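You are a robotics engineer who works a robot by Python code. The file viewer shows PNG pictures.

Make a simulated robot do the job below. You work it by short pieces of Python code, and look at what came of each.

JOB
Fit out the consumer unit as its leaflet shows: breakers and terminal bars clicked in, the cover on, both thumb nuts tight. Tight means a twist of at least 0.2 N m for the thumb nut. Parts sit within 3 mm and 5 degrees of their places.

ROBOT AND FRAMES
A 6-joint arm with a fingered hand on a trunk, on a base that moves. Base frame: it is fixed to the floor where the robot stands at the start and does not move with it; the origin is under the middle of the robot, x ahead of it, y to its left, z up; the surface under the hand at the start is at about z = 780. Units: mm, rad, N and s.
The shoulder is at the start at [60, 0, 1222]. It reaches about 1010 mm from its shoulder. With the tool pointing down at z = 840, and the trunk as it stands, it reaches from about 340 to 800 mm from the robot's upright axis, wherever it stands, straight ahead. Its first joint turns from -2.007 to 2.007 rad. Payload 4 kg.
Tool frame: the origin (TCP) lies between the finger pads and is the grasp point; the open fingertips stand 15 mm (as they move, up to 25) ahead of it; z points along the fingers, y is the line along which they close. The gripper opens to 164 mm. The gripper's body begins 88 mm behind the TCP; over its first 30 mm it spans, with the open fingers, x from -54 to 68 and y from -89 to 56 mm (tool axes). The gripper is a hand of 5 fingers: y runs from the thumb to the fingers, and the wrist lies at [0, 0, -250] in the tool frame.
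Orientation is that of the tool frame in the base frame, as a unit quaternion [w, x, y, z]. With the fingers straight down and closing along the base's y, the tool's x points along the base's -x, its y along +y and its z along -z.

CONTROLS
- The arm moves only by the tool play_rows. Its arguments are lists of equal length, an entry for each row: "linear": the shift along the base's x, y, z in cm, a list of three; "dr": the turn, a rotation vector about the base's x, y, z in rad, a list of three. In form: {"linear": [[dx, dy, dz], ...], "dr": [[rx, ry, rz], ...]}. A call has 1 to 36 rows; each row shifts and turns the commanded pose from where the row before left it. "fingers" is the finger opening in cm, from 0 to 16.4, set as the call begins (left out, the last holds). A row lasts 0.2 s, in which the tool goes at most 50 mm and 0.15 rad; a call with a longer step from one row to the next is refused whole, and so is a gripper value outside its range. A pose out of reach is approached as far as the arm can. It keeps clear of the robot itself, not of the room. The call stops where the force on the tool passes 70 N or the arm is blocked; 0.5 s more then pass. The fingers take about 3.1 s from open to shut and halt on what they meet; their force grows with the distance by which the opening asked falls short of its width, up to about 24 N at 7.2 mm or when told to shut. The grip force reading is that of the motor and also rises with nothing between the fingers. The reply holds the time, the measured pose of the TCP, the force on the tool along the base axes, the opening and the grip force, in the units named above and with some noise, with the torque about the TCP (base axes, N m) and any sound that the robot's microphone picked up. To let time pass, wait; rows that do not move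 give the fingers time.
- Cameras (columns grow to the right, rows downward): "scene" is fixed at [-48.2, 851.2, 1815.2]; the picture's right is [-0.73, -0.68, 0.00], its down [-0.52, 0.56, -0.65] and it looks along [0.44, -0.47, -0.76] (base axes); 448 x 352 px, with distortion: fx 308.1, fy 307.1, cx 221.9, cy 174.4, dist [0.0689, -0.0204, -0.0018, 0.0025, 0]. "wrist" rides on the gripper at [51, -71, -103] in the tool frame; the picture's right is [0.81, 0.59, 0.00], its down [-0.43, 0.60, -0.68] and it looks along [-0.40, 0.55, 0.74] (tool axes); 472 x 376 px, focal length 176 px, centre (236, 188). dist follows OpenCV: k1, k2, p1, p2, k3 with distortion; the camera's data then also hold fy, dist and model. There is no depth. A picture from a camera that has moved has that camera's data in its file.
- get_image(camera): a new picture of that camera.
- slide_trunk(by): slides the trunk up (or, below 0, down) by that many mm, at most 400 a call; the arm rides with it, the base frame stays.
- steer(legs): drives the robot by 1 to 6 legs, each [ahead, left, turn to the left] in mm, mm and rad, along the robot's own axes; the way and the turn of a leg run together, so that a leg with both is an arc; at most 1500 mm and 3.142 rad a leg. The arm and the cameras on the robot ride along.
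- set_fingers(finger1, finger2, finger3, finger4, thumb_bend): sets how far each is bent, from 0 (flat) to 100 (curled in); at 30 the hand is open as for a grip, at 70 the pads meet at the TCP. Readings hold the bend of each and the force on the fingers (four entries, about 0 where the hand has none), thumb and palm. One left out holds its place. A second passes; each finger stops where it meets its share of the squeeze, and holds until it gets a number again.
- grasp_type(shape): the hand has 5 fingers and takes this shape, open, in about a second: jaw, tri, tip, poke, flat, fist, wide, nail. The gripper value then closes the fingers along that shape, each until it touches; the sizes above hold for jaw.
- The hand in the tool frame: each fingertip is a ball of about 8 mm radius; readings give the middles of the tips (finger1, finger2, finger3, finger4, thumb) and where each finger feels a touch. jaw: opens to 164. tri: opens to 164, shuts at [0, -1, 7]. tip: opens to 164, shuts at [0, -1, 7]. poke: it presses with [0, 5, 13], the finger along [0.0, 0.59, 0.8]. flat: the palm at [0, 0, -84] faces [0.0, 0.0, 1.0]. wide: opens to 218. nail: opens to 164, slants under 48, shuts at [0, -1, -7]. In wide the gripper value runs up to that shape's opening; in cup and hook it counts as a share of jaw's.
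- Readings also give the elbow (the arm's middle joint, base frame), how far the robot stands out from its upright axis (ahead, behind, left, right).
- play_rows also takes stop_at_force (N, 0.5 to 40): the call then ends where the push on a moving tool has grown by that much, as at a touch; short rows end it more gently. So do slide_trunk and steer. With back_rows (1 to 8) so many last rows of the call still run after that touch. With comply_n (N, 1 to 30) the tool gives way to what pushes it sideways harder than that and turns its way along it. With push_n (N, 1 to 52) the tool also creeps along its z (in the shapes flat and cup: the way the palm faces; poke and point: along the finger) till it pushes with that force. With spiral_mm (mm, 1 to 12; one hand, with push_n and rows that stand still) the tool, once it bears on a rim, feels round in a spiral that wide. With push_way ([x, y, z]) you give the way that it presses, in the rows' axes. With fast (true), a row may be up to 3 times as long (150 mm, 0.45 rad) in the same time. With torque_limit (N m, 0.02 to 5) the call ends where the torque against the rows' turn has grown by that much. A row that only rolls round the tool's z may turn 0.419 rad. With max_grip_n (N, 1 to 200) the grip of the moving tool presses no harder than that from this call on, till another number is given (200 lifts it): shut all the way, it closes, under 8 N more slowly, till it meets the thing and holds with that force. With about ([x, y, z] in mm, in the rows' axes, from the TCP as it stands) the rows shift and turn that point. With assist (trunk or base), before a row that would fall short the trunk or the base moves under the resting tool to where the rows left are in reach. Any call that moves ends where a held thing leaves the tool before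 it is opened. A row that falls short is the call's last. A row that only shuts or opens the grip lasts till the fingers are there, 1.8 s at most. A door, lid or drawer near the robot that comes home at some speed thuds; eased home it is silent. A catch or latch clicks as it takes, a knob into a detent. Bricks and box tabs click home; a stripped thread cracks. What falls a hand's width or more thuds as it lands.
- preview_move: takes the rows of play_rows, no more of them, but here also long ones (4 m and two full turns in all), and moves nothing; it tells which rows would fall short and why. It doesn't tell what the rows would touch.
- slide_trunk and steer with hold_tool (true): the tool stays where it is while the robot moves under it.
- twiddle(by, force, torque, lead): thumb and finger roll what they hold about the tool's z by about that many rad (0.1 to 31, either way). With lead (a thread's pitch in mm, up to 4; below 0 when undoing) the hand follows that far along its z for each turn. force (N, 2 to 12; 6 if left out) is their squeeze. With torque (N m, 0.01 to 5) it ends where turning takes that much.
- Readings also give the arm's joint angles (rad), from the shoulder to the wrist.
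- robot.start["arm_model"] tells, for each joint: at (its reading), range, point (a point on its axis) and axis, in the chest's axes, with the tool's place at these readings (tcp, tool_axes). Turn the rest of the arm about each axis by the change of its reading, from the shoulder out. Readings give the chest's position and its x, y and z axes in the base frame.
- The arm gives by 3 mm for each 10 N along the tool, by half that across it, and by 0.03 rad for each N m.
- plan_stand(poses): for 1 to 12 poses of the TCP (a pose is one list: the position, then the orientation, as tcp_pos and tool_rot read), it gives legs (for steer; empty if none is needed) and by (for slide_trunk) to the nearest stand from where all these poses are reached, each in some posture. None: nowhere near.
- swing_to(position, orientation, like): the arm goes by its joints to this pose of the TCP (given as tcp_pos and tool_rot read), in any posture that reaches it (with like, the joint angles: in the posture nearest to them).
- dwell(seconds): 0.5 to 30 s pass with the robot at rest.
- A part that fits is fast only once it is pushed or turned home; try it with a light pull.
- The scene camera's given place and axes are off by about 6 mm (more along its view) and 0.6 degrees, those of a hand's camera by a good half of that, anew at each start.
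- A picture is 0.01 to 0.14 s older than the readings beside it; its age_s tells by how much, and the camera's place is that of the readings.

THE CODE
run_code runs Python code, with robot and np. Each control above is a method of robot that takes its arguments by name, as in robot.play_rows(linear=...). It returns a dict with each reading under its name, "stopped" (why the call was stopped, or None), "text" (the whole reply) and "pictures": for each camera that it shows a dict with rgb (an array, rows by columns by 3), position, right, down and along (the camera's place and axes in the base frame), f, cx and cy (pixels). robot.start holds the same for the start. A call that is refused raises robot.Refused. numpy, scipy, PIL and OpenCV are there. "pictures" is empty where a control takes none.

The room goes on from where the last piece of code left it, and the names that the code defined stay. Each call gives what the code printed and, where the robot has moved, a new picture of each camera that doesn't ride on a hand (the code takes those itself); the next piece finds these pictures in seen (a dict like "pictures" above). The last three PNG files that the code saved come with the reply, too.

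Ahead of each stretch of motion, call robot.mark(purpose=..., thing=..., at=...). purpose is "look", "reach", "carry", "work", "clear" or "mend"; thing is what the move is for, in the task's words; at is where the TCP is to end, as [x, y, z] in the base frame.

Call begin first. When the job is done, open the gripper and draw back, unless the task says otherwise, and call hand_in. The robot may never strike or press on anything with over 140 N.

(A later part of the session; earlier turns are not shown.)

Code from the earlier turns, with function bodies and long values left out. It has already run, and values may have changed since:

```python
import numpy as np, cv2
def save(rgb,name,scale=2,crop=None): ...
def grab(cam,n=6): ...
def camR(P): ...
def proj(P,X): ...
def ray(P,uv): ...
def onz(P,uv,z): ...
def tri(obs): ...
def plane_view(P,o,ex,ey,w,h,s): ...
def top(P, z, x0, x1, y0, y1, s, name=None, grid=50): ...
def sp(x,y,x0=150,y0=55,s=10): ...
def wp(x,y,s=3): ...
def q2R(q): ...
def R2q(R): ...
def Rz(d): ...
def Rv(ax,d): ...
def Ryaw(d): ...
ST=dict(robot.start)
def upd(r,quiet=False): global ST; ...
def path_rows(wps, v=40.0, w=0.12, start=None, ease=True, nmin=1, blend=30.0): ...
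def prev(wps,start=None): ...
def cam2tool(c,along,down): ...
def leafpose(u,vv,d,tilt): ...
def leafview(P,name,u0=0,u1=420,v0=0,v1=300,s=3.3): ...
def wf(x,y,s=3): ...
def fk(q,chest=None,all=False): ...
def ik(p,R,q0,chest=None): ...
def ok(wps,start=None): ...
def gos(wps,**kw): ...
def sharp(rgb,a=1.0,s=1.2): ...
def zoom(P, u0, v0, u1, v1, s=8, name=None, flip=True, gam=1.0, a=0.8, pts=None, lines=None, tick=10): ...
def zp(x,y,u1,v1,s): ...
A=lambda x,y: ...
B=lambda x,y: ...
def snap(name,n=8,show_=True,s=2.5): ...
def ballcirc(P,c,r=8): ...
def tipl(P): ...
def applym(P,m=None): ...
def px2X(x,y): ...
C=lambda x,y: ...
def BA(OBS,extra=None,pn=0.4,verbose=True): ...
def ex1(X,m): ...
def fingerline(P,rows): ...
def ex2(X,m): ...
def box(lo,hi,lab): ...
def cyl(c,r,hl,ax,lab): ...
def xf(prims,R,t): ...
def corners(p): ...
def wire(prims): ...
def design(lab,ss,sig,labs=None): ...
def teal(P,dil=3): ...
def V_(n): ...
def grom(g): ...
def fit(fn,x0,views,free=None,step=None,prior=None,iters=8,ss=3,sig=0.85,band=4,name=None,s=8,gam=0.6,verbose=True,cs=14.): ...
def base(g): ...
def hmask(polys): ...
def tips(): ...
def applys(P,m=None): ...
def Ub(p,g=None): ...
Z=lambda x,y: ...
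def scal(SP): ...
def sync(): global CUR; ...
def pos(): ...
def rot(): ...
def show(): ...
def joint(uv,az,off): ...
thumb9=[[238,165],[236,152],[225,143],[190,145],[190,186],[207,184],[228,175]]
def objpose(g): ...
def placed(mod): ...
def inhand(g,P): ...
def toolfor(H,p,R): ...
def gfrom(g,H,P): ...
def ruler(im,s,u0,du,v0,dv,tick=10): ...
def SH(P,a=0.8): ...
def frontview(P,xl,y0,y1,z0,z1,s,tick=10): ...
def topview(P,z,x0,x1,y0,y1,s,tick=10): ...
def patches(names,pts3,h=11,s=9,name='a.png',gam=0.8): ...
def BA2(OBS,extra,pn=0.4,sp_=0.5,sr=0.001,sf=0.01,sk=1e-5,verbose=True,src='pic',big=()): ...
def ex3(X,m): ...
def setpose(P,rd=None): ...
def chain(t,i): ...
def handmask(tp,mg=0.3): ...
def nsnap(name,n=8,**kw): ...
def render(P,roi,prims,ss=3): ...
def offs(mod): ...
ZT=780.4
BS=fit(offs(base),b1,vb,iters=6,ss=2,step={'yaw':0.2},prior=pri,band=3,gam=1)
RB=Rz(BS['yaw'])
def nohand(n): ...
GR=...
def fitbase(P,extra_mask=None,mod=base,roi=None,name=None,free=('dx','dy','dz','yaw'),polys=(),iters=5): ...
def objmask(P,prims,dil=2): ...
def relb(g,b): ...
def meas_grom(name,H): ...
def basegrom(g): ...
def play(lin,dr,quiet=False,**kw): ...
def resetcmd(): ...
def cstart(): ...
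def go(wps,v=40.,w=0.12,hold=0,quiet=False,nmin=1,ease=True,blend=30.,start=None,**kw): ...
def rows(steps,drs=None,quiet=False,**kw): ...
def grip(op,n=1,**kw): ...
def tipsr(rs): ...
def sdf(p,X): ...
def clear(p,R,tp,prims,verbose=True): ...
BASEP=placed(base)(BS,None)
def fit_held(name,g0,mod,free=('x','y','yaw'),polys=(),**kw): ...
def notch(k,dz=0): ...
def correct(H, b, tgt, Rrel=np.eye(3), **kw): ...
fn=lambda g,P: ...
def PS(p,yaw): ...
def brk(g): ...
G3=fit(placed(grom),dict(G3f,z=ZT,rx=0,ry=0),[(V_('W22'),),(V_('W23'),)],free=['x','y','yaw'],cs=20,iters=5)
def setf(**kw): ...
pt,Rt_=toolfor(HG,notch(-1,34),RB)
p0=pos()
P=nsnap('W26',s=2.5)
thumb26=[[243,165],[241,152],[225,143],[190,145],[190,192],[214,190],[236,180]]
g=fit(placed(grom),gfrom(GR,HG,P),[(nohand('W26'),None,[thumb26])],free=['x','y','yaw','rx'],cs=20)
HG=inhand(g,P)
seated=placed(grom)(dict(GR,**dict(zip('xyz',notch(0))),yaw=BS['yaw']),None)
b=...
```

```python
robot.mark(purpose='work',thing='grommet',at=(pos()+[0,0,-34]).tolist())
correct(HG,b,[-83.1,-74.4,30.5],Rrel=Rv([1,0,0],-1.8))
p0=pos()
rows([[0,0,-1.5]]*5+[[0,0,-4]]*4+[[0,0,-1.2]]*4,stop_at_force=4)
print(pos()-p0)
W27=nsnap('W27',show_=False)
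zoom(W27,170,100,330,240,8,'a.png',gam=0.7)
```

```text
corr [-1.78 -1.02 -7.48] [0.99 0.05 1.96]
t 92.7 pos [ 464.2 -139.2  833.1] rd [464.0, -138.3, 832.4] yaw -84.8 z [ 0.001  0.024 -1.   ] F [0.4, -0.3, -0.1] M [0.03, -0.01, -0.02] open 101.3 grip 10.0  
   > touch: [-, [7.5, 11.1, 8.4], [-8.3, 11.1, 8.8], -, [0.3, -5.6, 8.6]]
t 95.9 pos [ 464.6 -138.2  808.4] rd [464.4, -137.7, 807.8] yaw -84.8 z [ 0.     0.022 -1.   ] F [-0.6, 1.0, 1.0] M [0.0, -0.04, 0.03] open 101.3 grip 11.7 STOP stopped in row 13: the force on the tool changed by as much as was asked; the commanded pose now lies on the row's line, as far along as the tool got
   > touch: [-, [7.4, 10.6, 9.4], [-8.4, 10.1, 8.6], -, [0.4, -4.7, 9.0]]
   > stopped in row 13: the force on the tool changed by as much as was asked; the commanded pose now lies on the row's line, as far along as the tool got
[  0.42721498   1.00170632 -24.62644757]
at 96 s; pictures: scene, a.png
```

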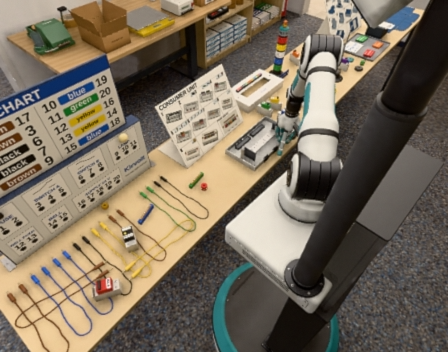

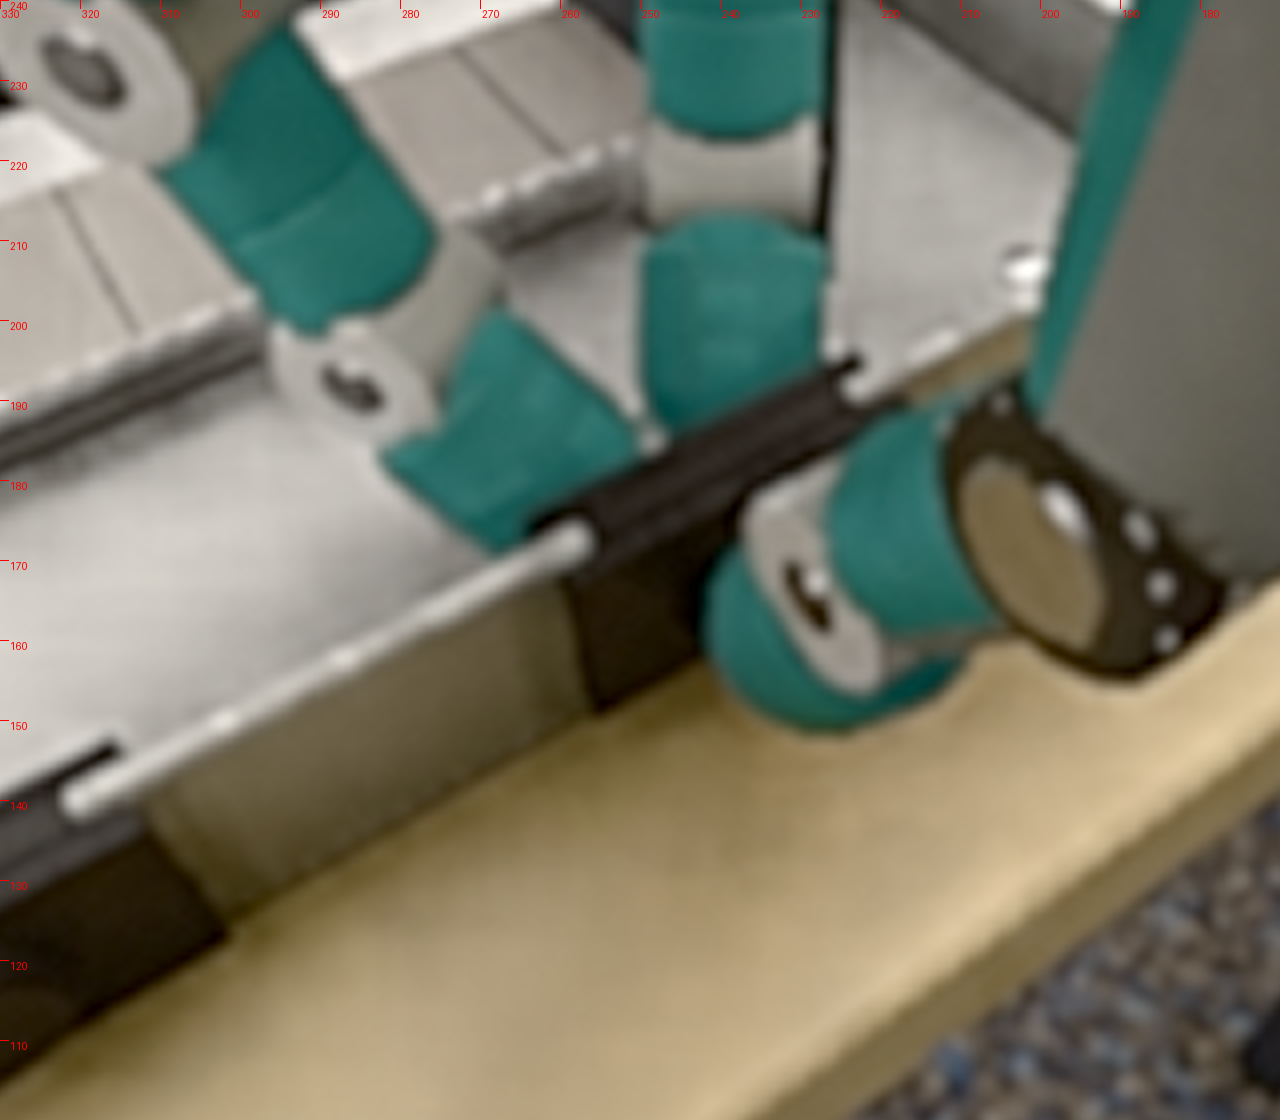

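```python
def bar(g):
    P=[box([-g['w']/2,-g['L']/2,0],[g['w']/2,g['L']/2,g['h']],1),box([-g['w2']/2,-g['L2']/2,g['h']],[g['w2']/2,g['L2']/2,g['h2']],2)]
    for k in range(8): P.append(cyl([0,(k-3.5)*g['sp'],g['h2']+g['hs']/2],2.6,g['hs']/2,2,3))
    return P
GB=dict(x=592,y=312,z=ZT,yaw=12,w=15,L=95,h=14,w2=8,L2=80,h2=20,sp=9.5,hs=1.5,rx=0,ry=0)
zoom(V_('W21'),230,100,310,180,14,'a.png',lines=wire(placed(bar)(GB,None)[:2]))
zoom(V_('W14'),275,110,375,200,12,'b.png',lines=wire(placed(bar)(GB,None)[:2]))
zoom(V_('W15'),280,140,470,260,7,'c.png',lines=wire(placed(bar)(GB,None)[:2]))
```

```text
at 96 s; pictures: a.png, b.png, c.png
```

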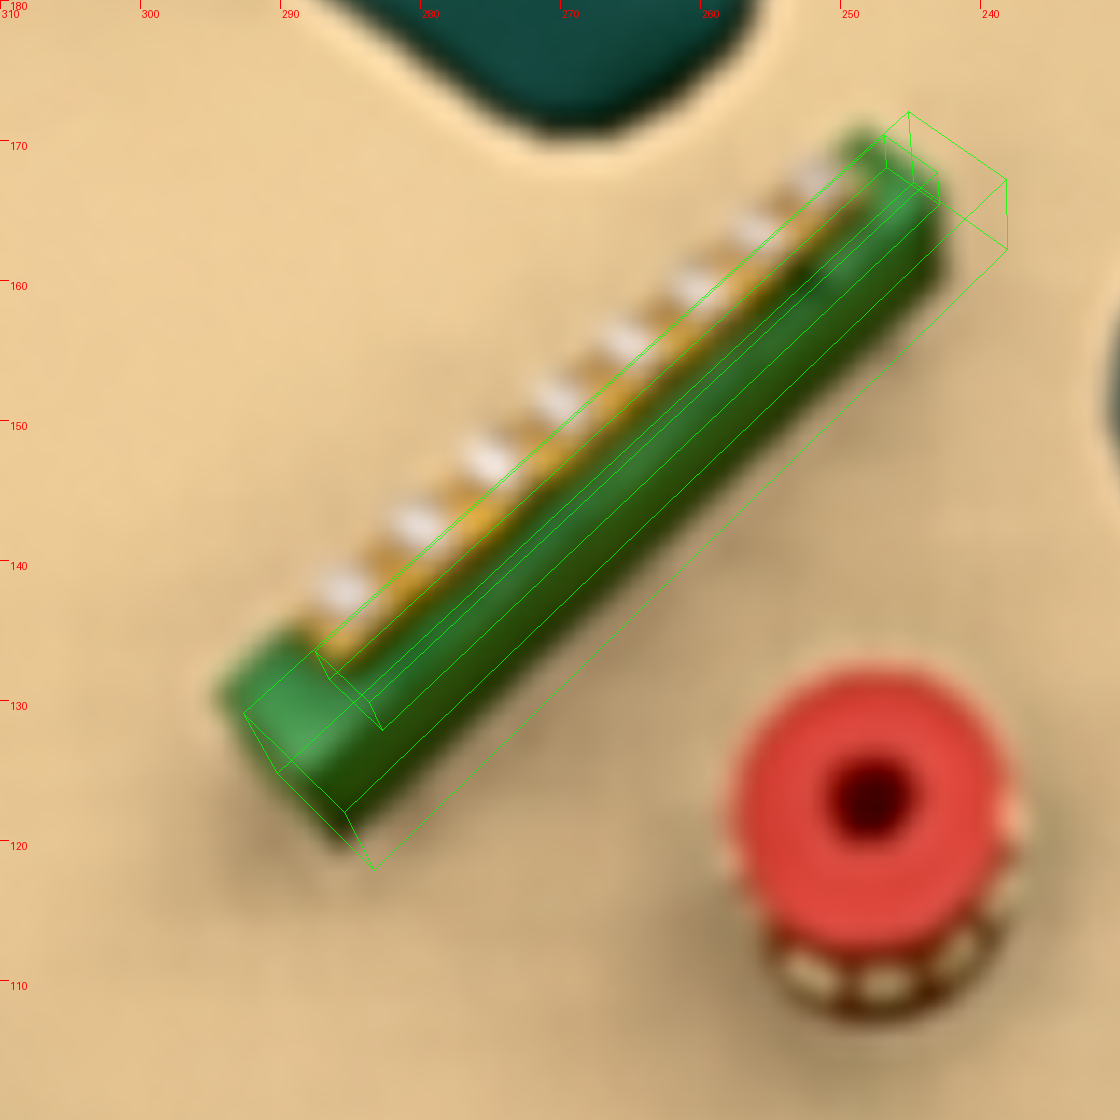

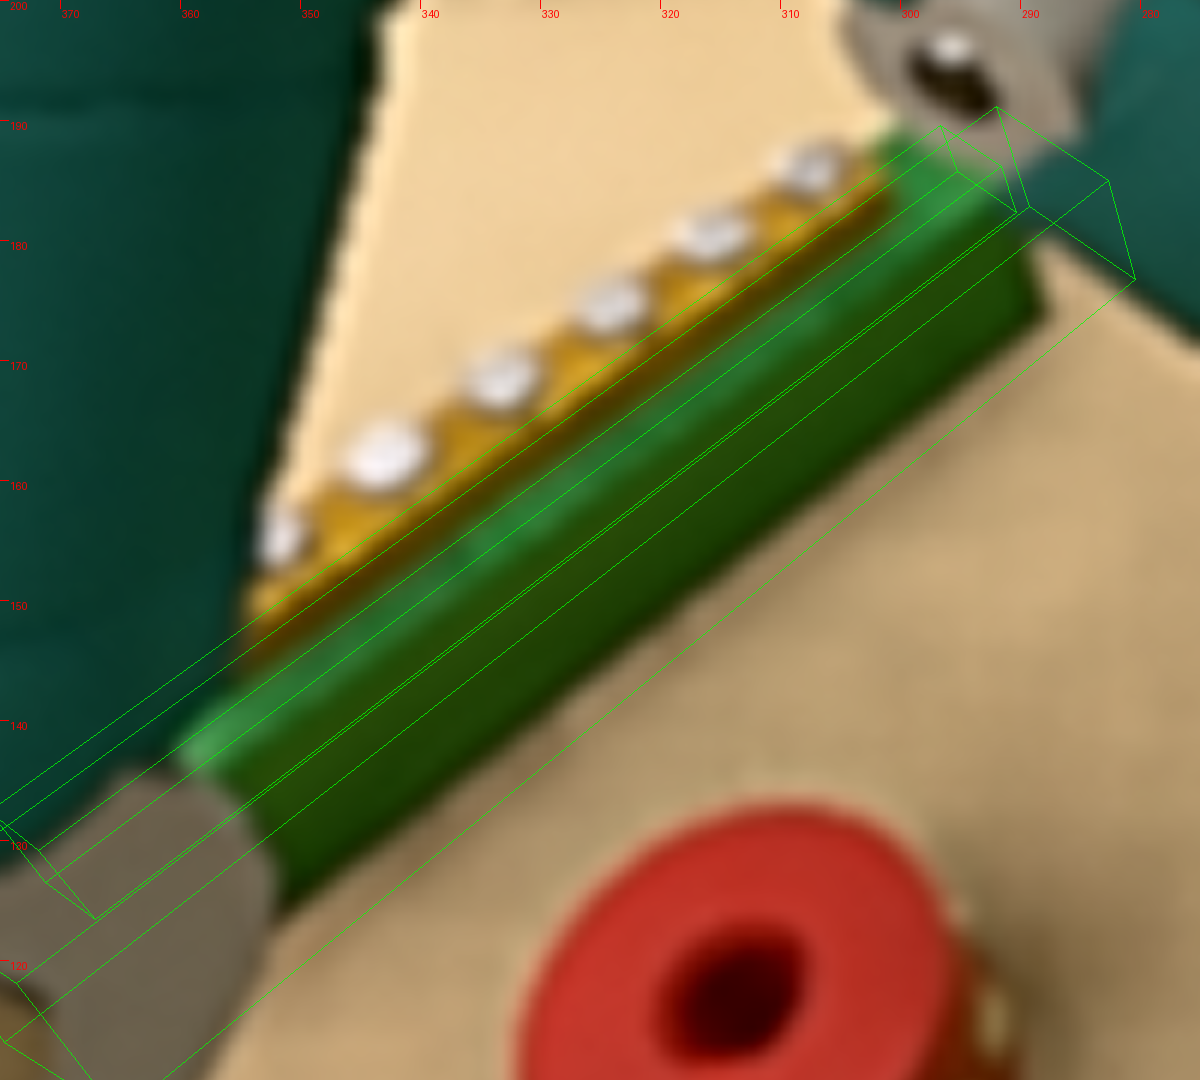

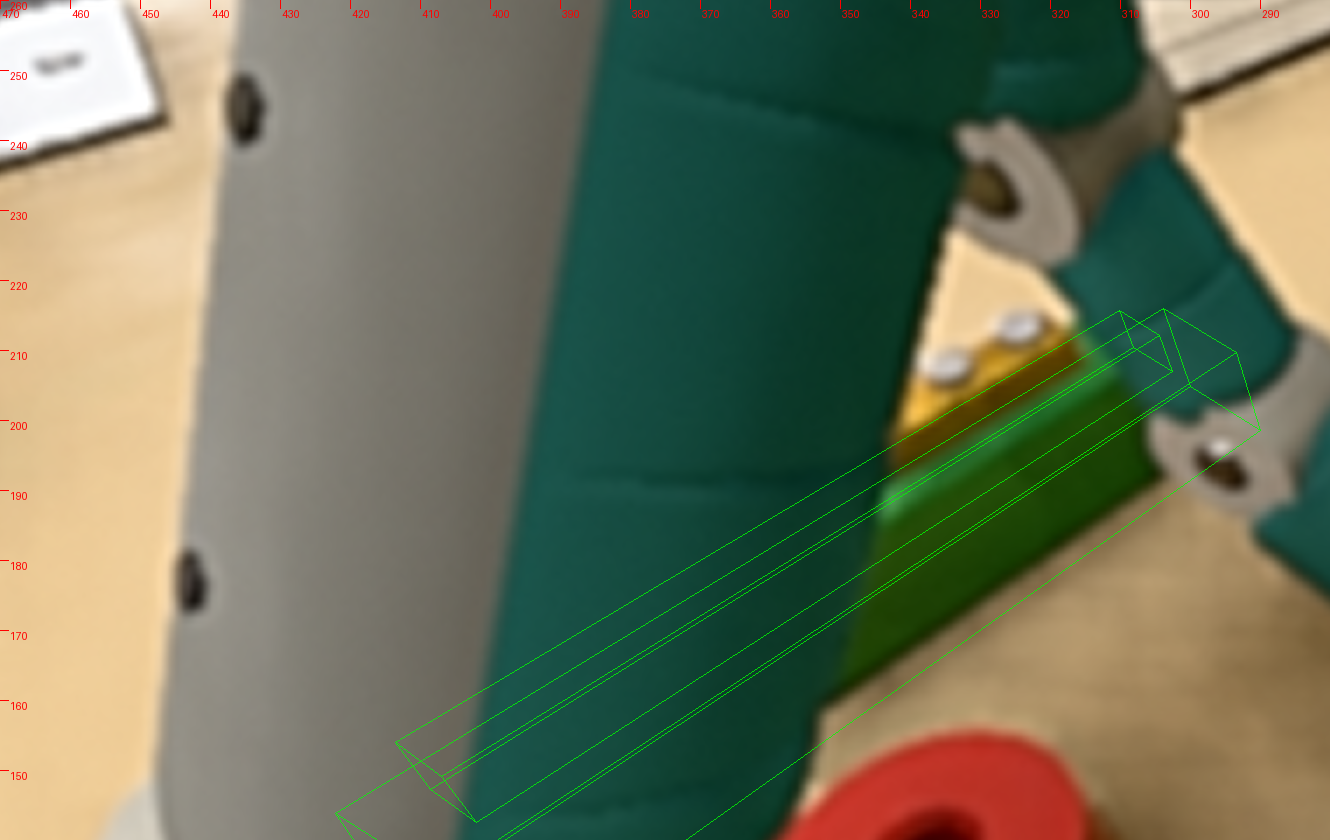

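```python
g=dict(GB,x=594.5,y=316,w=14,L=92,h=17,h2=23,L2=74,sp=9.2,w2=7,dxW21=0,dyW21=0)
GB=fit(offs(bar),g,[(V_('W21'),),(V_('W14'),),(V_('W15'),(300,150,360,225))],free=['x','y','yaw','w','L','h','w2','L2','h2','sp','hs','dxW21','dyW21'],prior={'dxW21':2,'dyW21':2,'hs':0.5},cs=25,iters=10,name='a.png',gam=1)
def led(g): return [cyl([0,0,g['h']/2],g['r'],g['h']/2,2,1)]
RL=fit(offs(led),dict(x=540,y=322,z=ZT,yaw=0,r=13,h=25,dxW21=GB['dxW21'],dyW21=GB['dyW21']),[(V_('W21'),),(V_('W14'),),(V_('W7'),)],free=['x','y','r','h'],cs=40,iters=10,name='b.png',gam=1)
```

```text
x=592.94(0.07) y=317.07(0.05) yaw=11.06(0.06) w=12.28(0.12) L=88.22(0.14) h=19.27(0.10) w2=6.78(0.12) L2=71.19(0.23) h2=24.93(0.09) sp=8.97(0.03) hs=2.89(0.10) dxW21=-0.40(0.07) dyW21=-0.10(0.09) rms 8.0
x=542.62(0.06) y=319.01(0.04) r=12.95(0.04) h=21.48(0.09) rms 10.0
at 96 s; pictures: a.png, b.png
```

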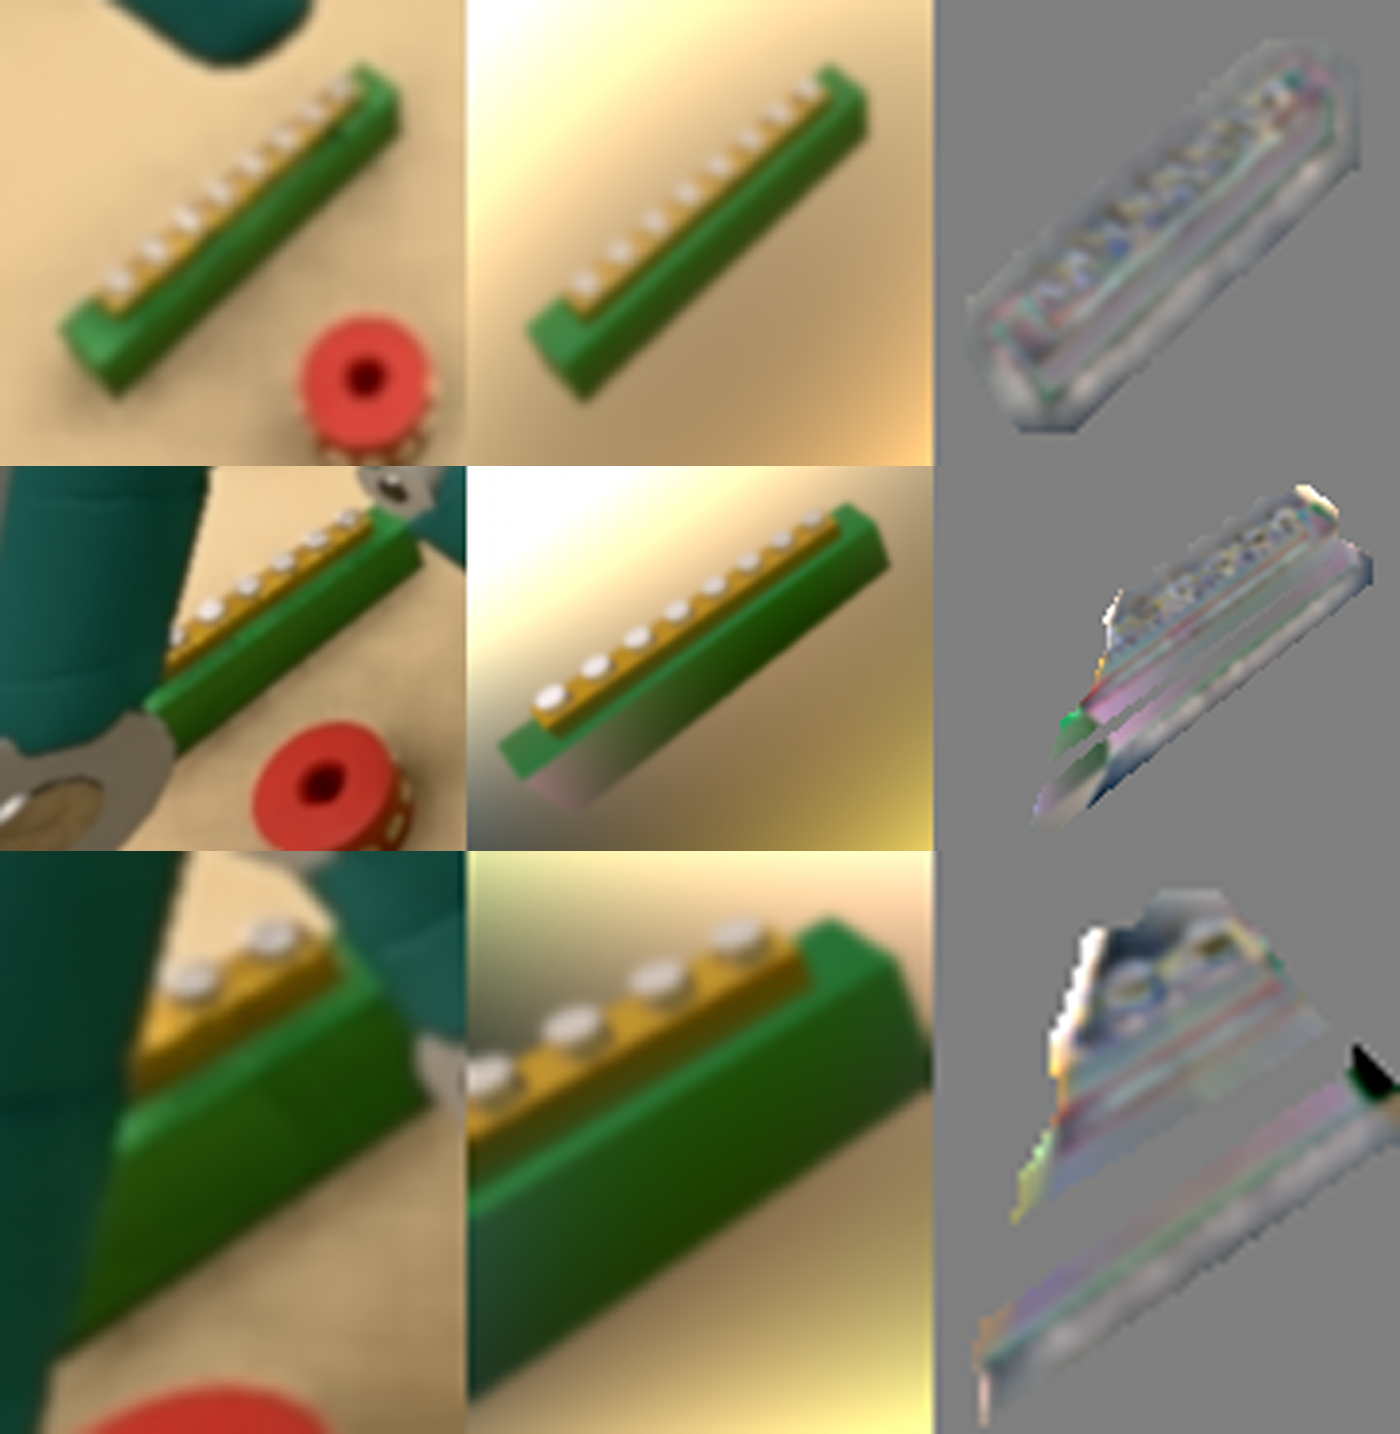

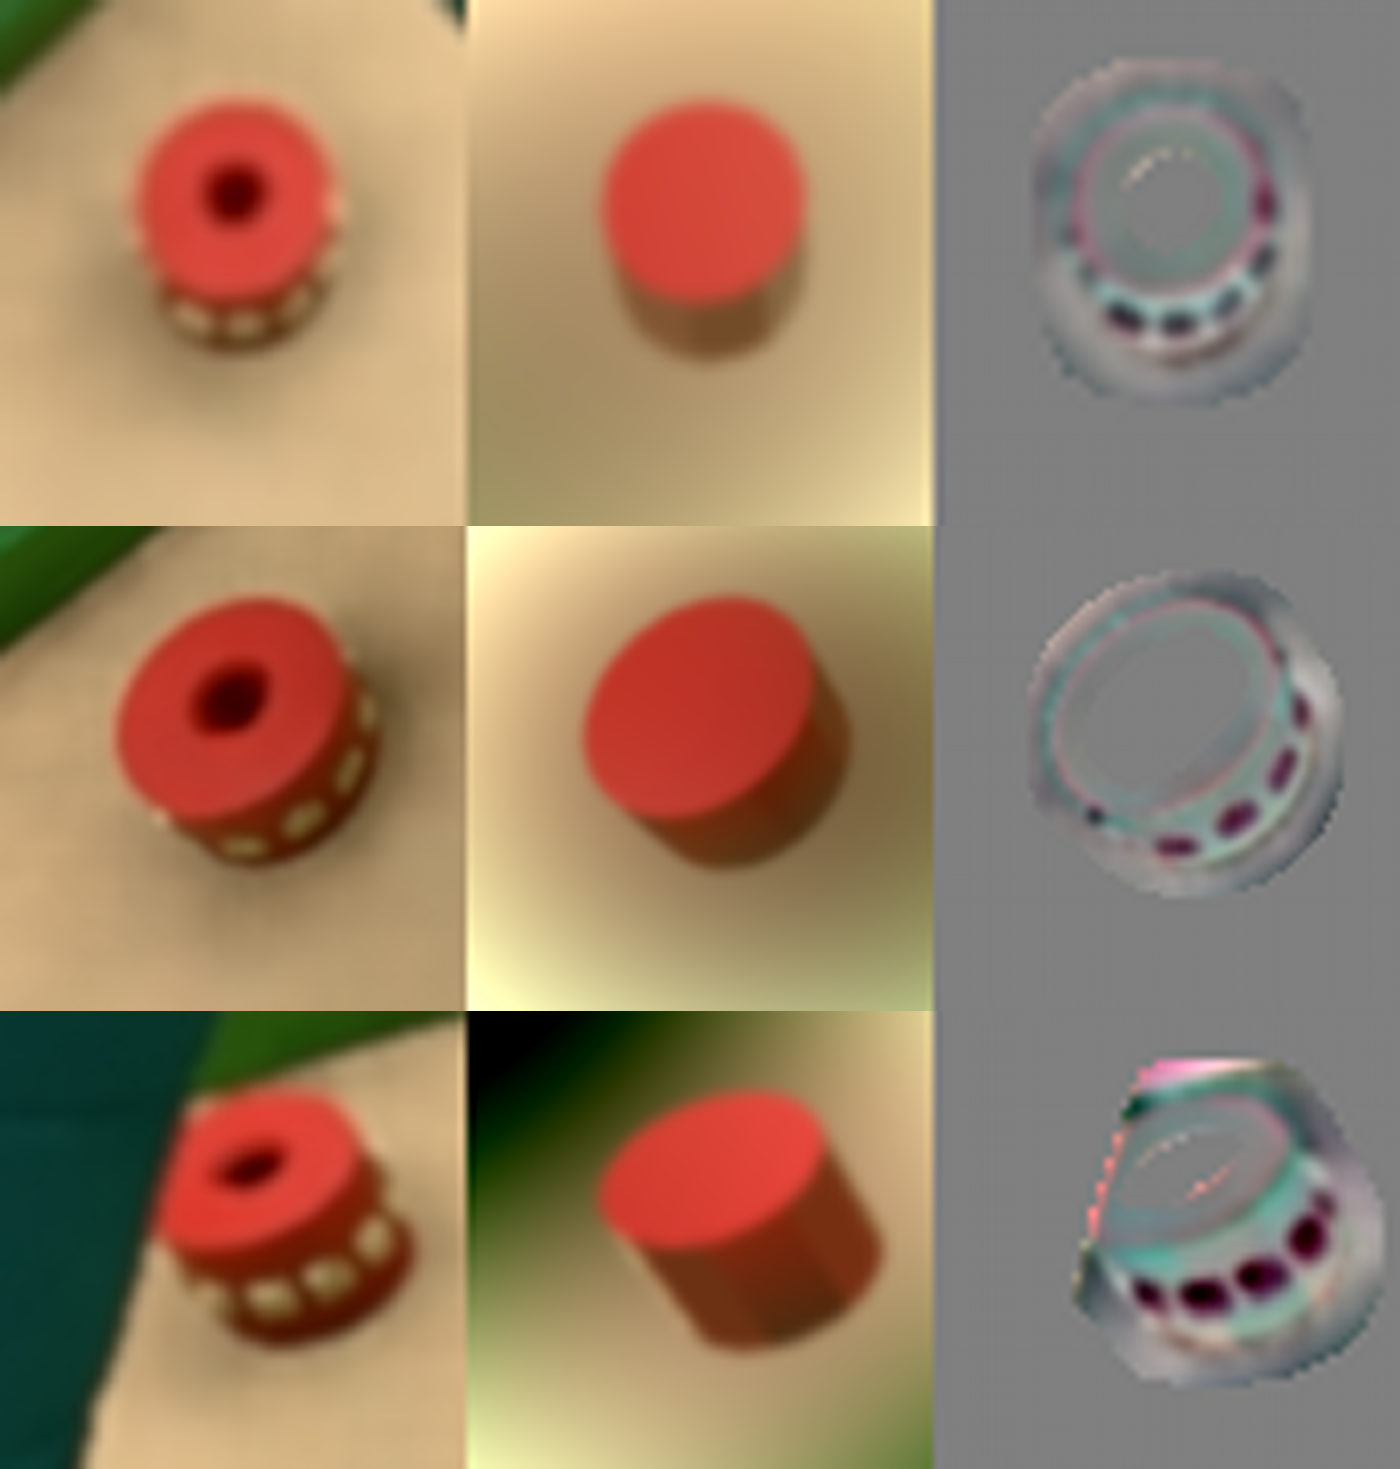

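```python
p,R=sync()
robot.mark(purpose='clear',thing='grommet',at=(p+[0,0,90]).tolist())
setf(thumb_bend=60,finger2=63,finger3=64)
Rg=Ryaw(-90+GB['yaw']);pg=np.array([GB['x'],GB['y'],ZT+19.5+6.2])+Rg[:,1]*1.0
clear(pg,Rg,tipsr([118,24,24,118,24]),placed(led)(RL,None))
go([(p+[0,0,40],None)],v=25,quiet=True)
robot.mark(purpose='reach',thing='green terminal bar',at=pg.tolist())
gos([([475,-100,905],None),([540,200,905],Rg),(pg+[0,0,45],Rg)],v=45,blend=50,fingers=3.2);tips()
P=nsnap('W28',s=2.5)
g=fit(placed(bar),GB,[(P,)],free=['x','y','yaw'],cs=25,name='a.png',gam=1)
```

```text
t 97.1 pos [ 464.5 -137.9  808.1] rd [464.3, -137.4, 807.5] yaw -84.8 z [ 0.     0.022 -1.   ] F [1.8, 0.2, 1.1] M [0.01, -0.04, 0.05] open 98.5 grip 0.6  
   > mean force: [0.42, 0.02, 0.79]
   > touch: [-, -, [-8.0, 10.2, 9.2], -, -]
tips [[111.7, -35.3, -10.1], [10.8, 17.4, 8.4], [-10.6, 14.9, 7.6], [-43.1, -13.7, 6.5], [1.0, -31.0, 9.5]] bend [0.0, 64.0, 65.0, 52.0, 61.0] ff [0.0, 0.0, 1.4, 0.1, 0.0, 0.0]
f1 71.4(lab1 link1) | f2 48.5(lab1 link0) | f3 53.1(lab1 link0) | f4 88.8(lab1 link1) | th 4.8(lab1 link0)
t 102.1 pos [593.3 316.3 851.3] rd [593.1, 316.5, 852.3] yaw -79.0 z [-0.001 -0.003 -1.   ] F [0.1, 0.3, 0.5] M [0.01, 0.0, 0.01] open 30.6 grip 0.1  
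tips [[111.7, -35.3, -10.1], [13.6, 19.4, 6.9], [-14.0, 20.1, 6.7], [-113.1, -37.0, -11.1], [0.0, -24.1, 7.3]] bend [0.0, 62.0, 62.0, 0.0, 62.0] ff [0.0, 0.0, 0.0, 0.0, 0.0, 0.0]
x=592.10(0.07) y=316.81(0.05) yaw=11.21(0.13) rms 7.0
at 102 s; pictures: scene, w.png, a.png
```

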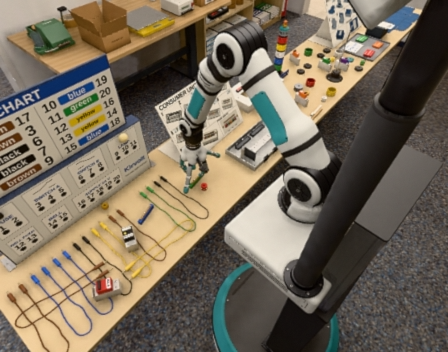

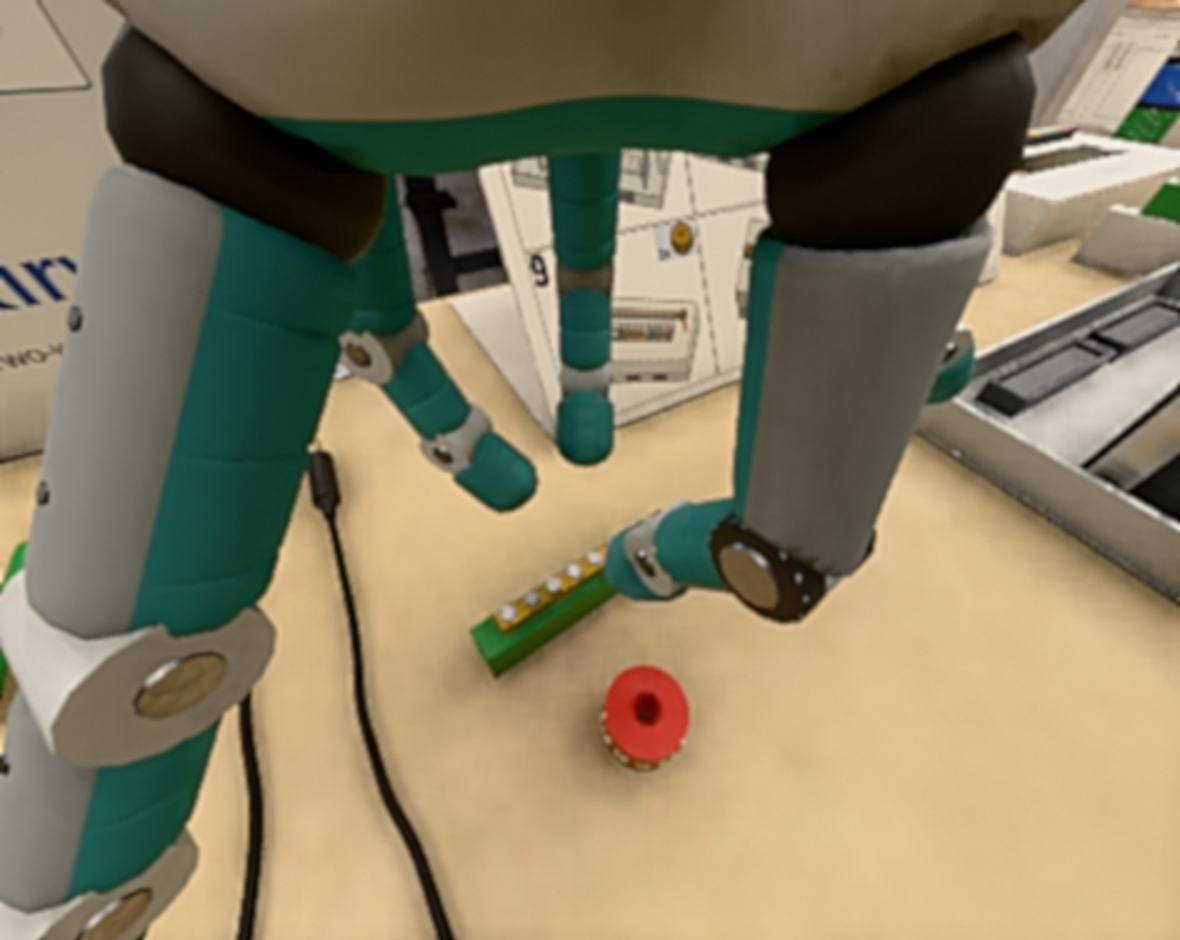

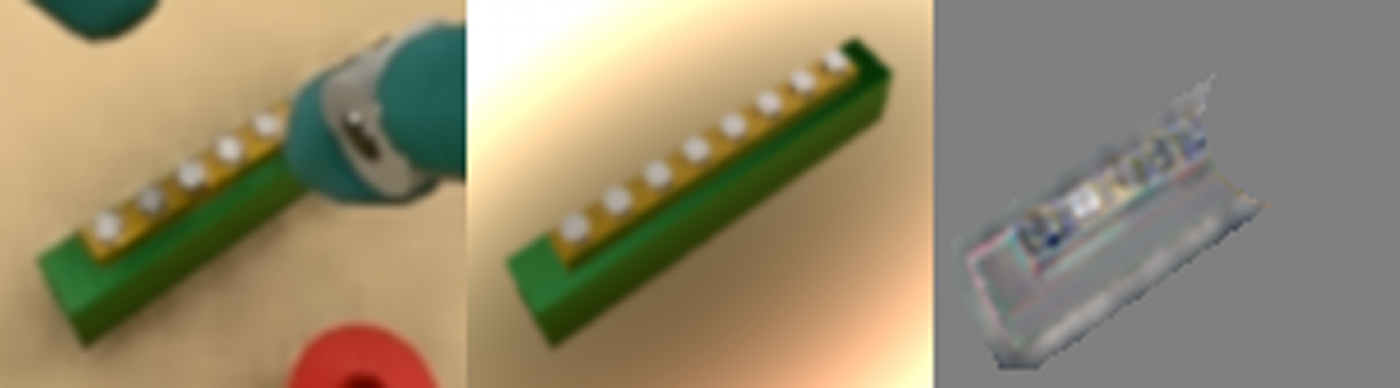

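```python
GB.update({k:g[k] for k in('x','y','yaw')})
Rg=Ryaw(-90+GB['yaw']);pg=np.array([GB['x'],GB['y'],ZT+18.8+6.2])+Rg[:,1]*1.5
go([(pg,Rg)],v=10,stop_at_force=5)
P=nsnap('W29',show_=False)
g=fit(placed(bar),GB,[(P,)],free=['x','y','yaw'],cs=25,name='a.png',gam=1);print(inhand(g,P)[0])
if np.abs(inhand(g,P)[0][:2]-[0,-1.5]).max()<3.5:
    grip(0,max_grip_n=14);tips()
    g,HB=fit_held('W30',g,bar,polys=[thumb9],cs=25,free=('x','y','yaw','ry'),name='b.png',gam=1) if False else (g,None)
    P=nsnap('W30',show_=False)
    g=fit(placed(bar),g,[(P,)],free=['x','y','yaw','ry'],cs=25,name='b.png',gam=1);HB=inhand(g,P);print(HB[0])
```

```text
t 104.5 pos [594.1 316.6 806.2] rd [593.9, 317.4, 806.6] yaw -78.5 z [-0.002 -0.005 -1.   ] F [-0.6, 0.3, 0.3] M [-0.03, -0.01, -0.02] open 30.6 grip 0.0  
x=593.06(0.04) y=316.48(0.04) yaw=10.72(0.07) rms 7.5
[ 0.1625924  -0.9644465  25.84660277]
t 106.0 pos [594.  316.6 806.2] rd [593.8, 317.4, 806.5] yaw -78.5 z [-0.002 -0.005 -1.   ] F [-0.1, -0.1, -0.5] M [0.0, 0.0, 0.0] open 11.6 grip 14.4  
   > mean force: [0.21, 0.12, 0.3]
   > touch: [-, [5.6, 5.6, 6.6], [-6.9, 6.0, 6.9], -, [0.7, -9.0, 5.8]]
tips [[103.3, -34.2, -3.2], [7.4, 11.7, 6.9], [-6.7, 11.6, 7.0], [-104.8, -34.4, -4.1], [-0.6, -14.4, 5.1]] bend [15.0, 68.0, 68.0, 13.0, 67.0] ff [0.0, 7.2, 7.0, 0.1, 12.8, 0.1]
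x=590.71(0.12) y=315.47(0.06) yaw=10.91(0.12) ry=2.98(0.32) rms 7.2
[-0.36508689 -3.38383737 25.76579028]
at 106 s; pictures: scene, a.png, b.png
```

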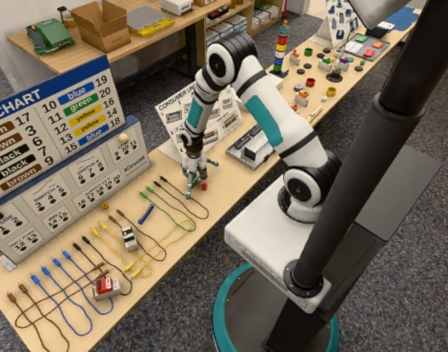

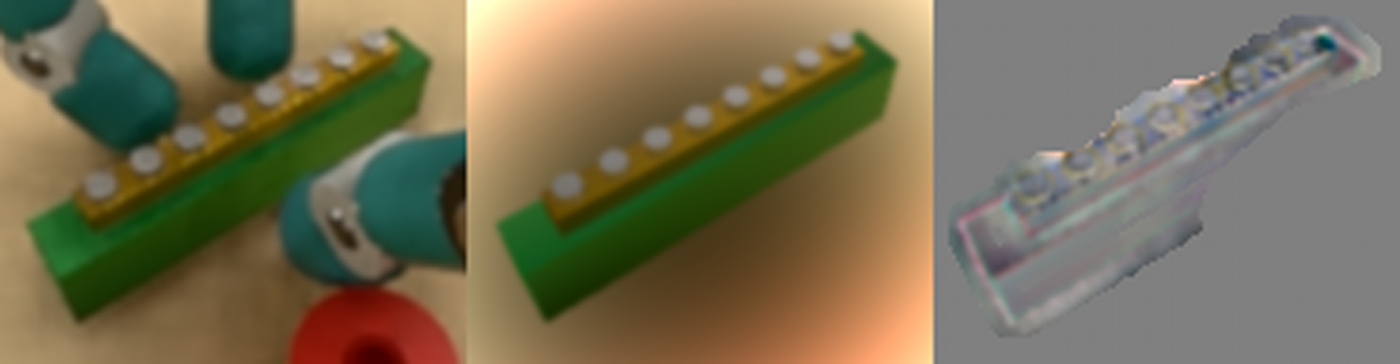

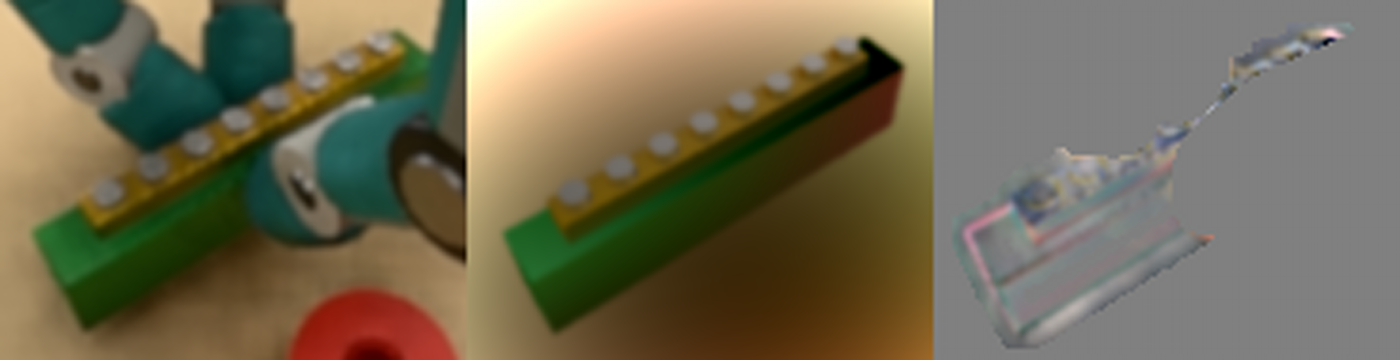

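```python
setf(finger1=0,finger4=0)
def holder(k,dz=0): return Ub([60.6,k*56.35,7+dz])
pt,Rt_=toolfor(HB,holder(-1,0),RB)
for dz in(0,3,6): clear(pt+[0,0,dz],Rt_,np.array(ST['fingertips']),BASEP)
```

```text
t 106.9 pos [594.1 316.6 806.2] rd [593.9, 317.4, 806.6] yaw -78.5 z [-0.002 -0.005 -1.   ] F [0.4, 0.2, 0.1] M [0.0, -0.01, 0.01] open 98.0 grip 13.8  
   > mean force: [0.32, -0.04, 0.03]
   > touch: [-, [5.8, 4.8, 6.8], [-7.3, 6.2, 6.8], -, [-0.1, -9.5, 6.2]]
tips [[110.3, -36.3, -10.4], [7.4, 11.7, 6.9], [-6.7, 11.6, 7.0], [-108.8, -34.5, -8.9], [-0.6, -14.4, 5.1]] bend [9.0, 68.0, 68.0, 9.0, 67.0] ff [0.0, 7.2, 7.0, 0.0, 12.8, 0.0]
f1 15.4(lab9 link0) | f2 -2.4(lab2 link0) | f3 -2.5(lab2 link0) | f4 6.3(lab4 link0) | th 1.8(lab20 link0)
f1 16.7(lab9 link0) | f2 -1.0(lab2 link0) | f3 -1.0(lab2 link0) | f4 9.1(lab4 link0) | th 4.8(lab20 link0)
f1 18.3(lab9 link0) | f2 0.4(lab2 link0) | f3 0.4(lab2 link0) | f4 11.6(lab12 link1) | th 7.7(lab20 link0)
at 107 s; pictures: scene
```

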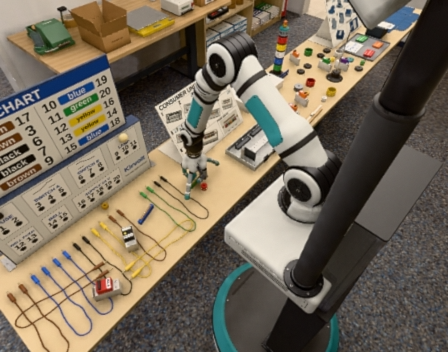

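```python
pt,Rt_=toolfor(HB,holder(-1,20),RB)
robot.mark(purpose='carry',thing='green terminal bar',at=(pt-[0,0,20]).tolist())
p0=pos()
gos([(p0+[0,0,100],None),(pt+[0,20,75],Rt_),(pt,Rt_)],v=40,blend=45,hold=1)
P=nsnap('W31',s=3)
zoom(P,180,100,320,230,10,'a.png',gam=0.7,lines=wire([q for q in BASEP if q['lab'] in(18,20,22,24,26,2)]+placed(bar)(gfrom(GB,HB,P),None)[:2]))
zoom(P,180,100,320,230,10,'b.png',gam=0.7)
```

```text
t 111.5 pos [ 611.1 -109.8  832.4] rd [611.0, -109.8, 832.5] yaw -85.9 z [ 0.054  0.002 -0.999] F [0.4, 0.2, -1.4] M [0.02, 0.03, 0.01] open 96.8 grip 13.3  
   > touch: [-, [5.8, 6.5, 7.9], [-6.3, 6.0, 6.7], -, [0.4, -9.1, 5.6]]
at 112 s; pictures: scene, w.png, a.png, b.png
```

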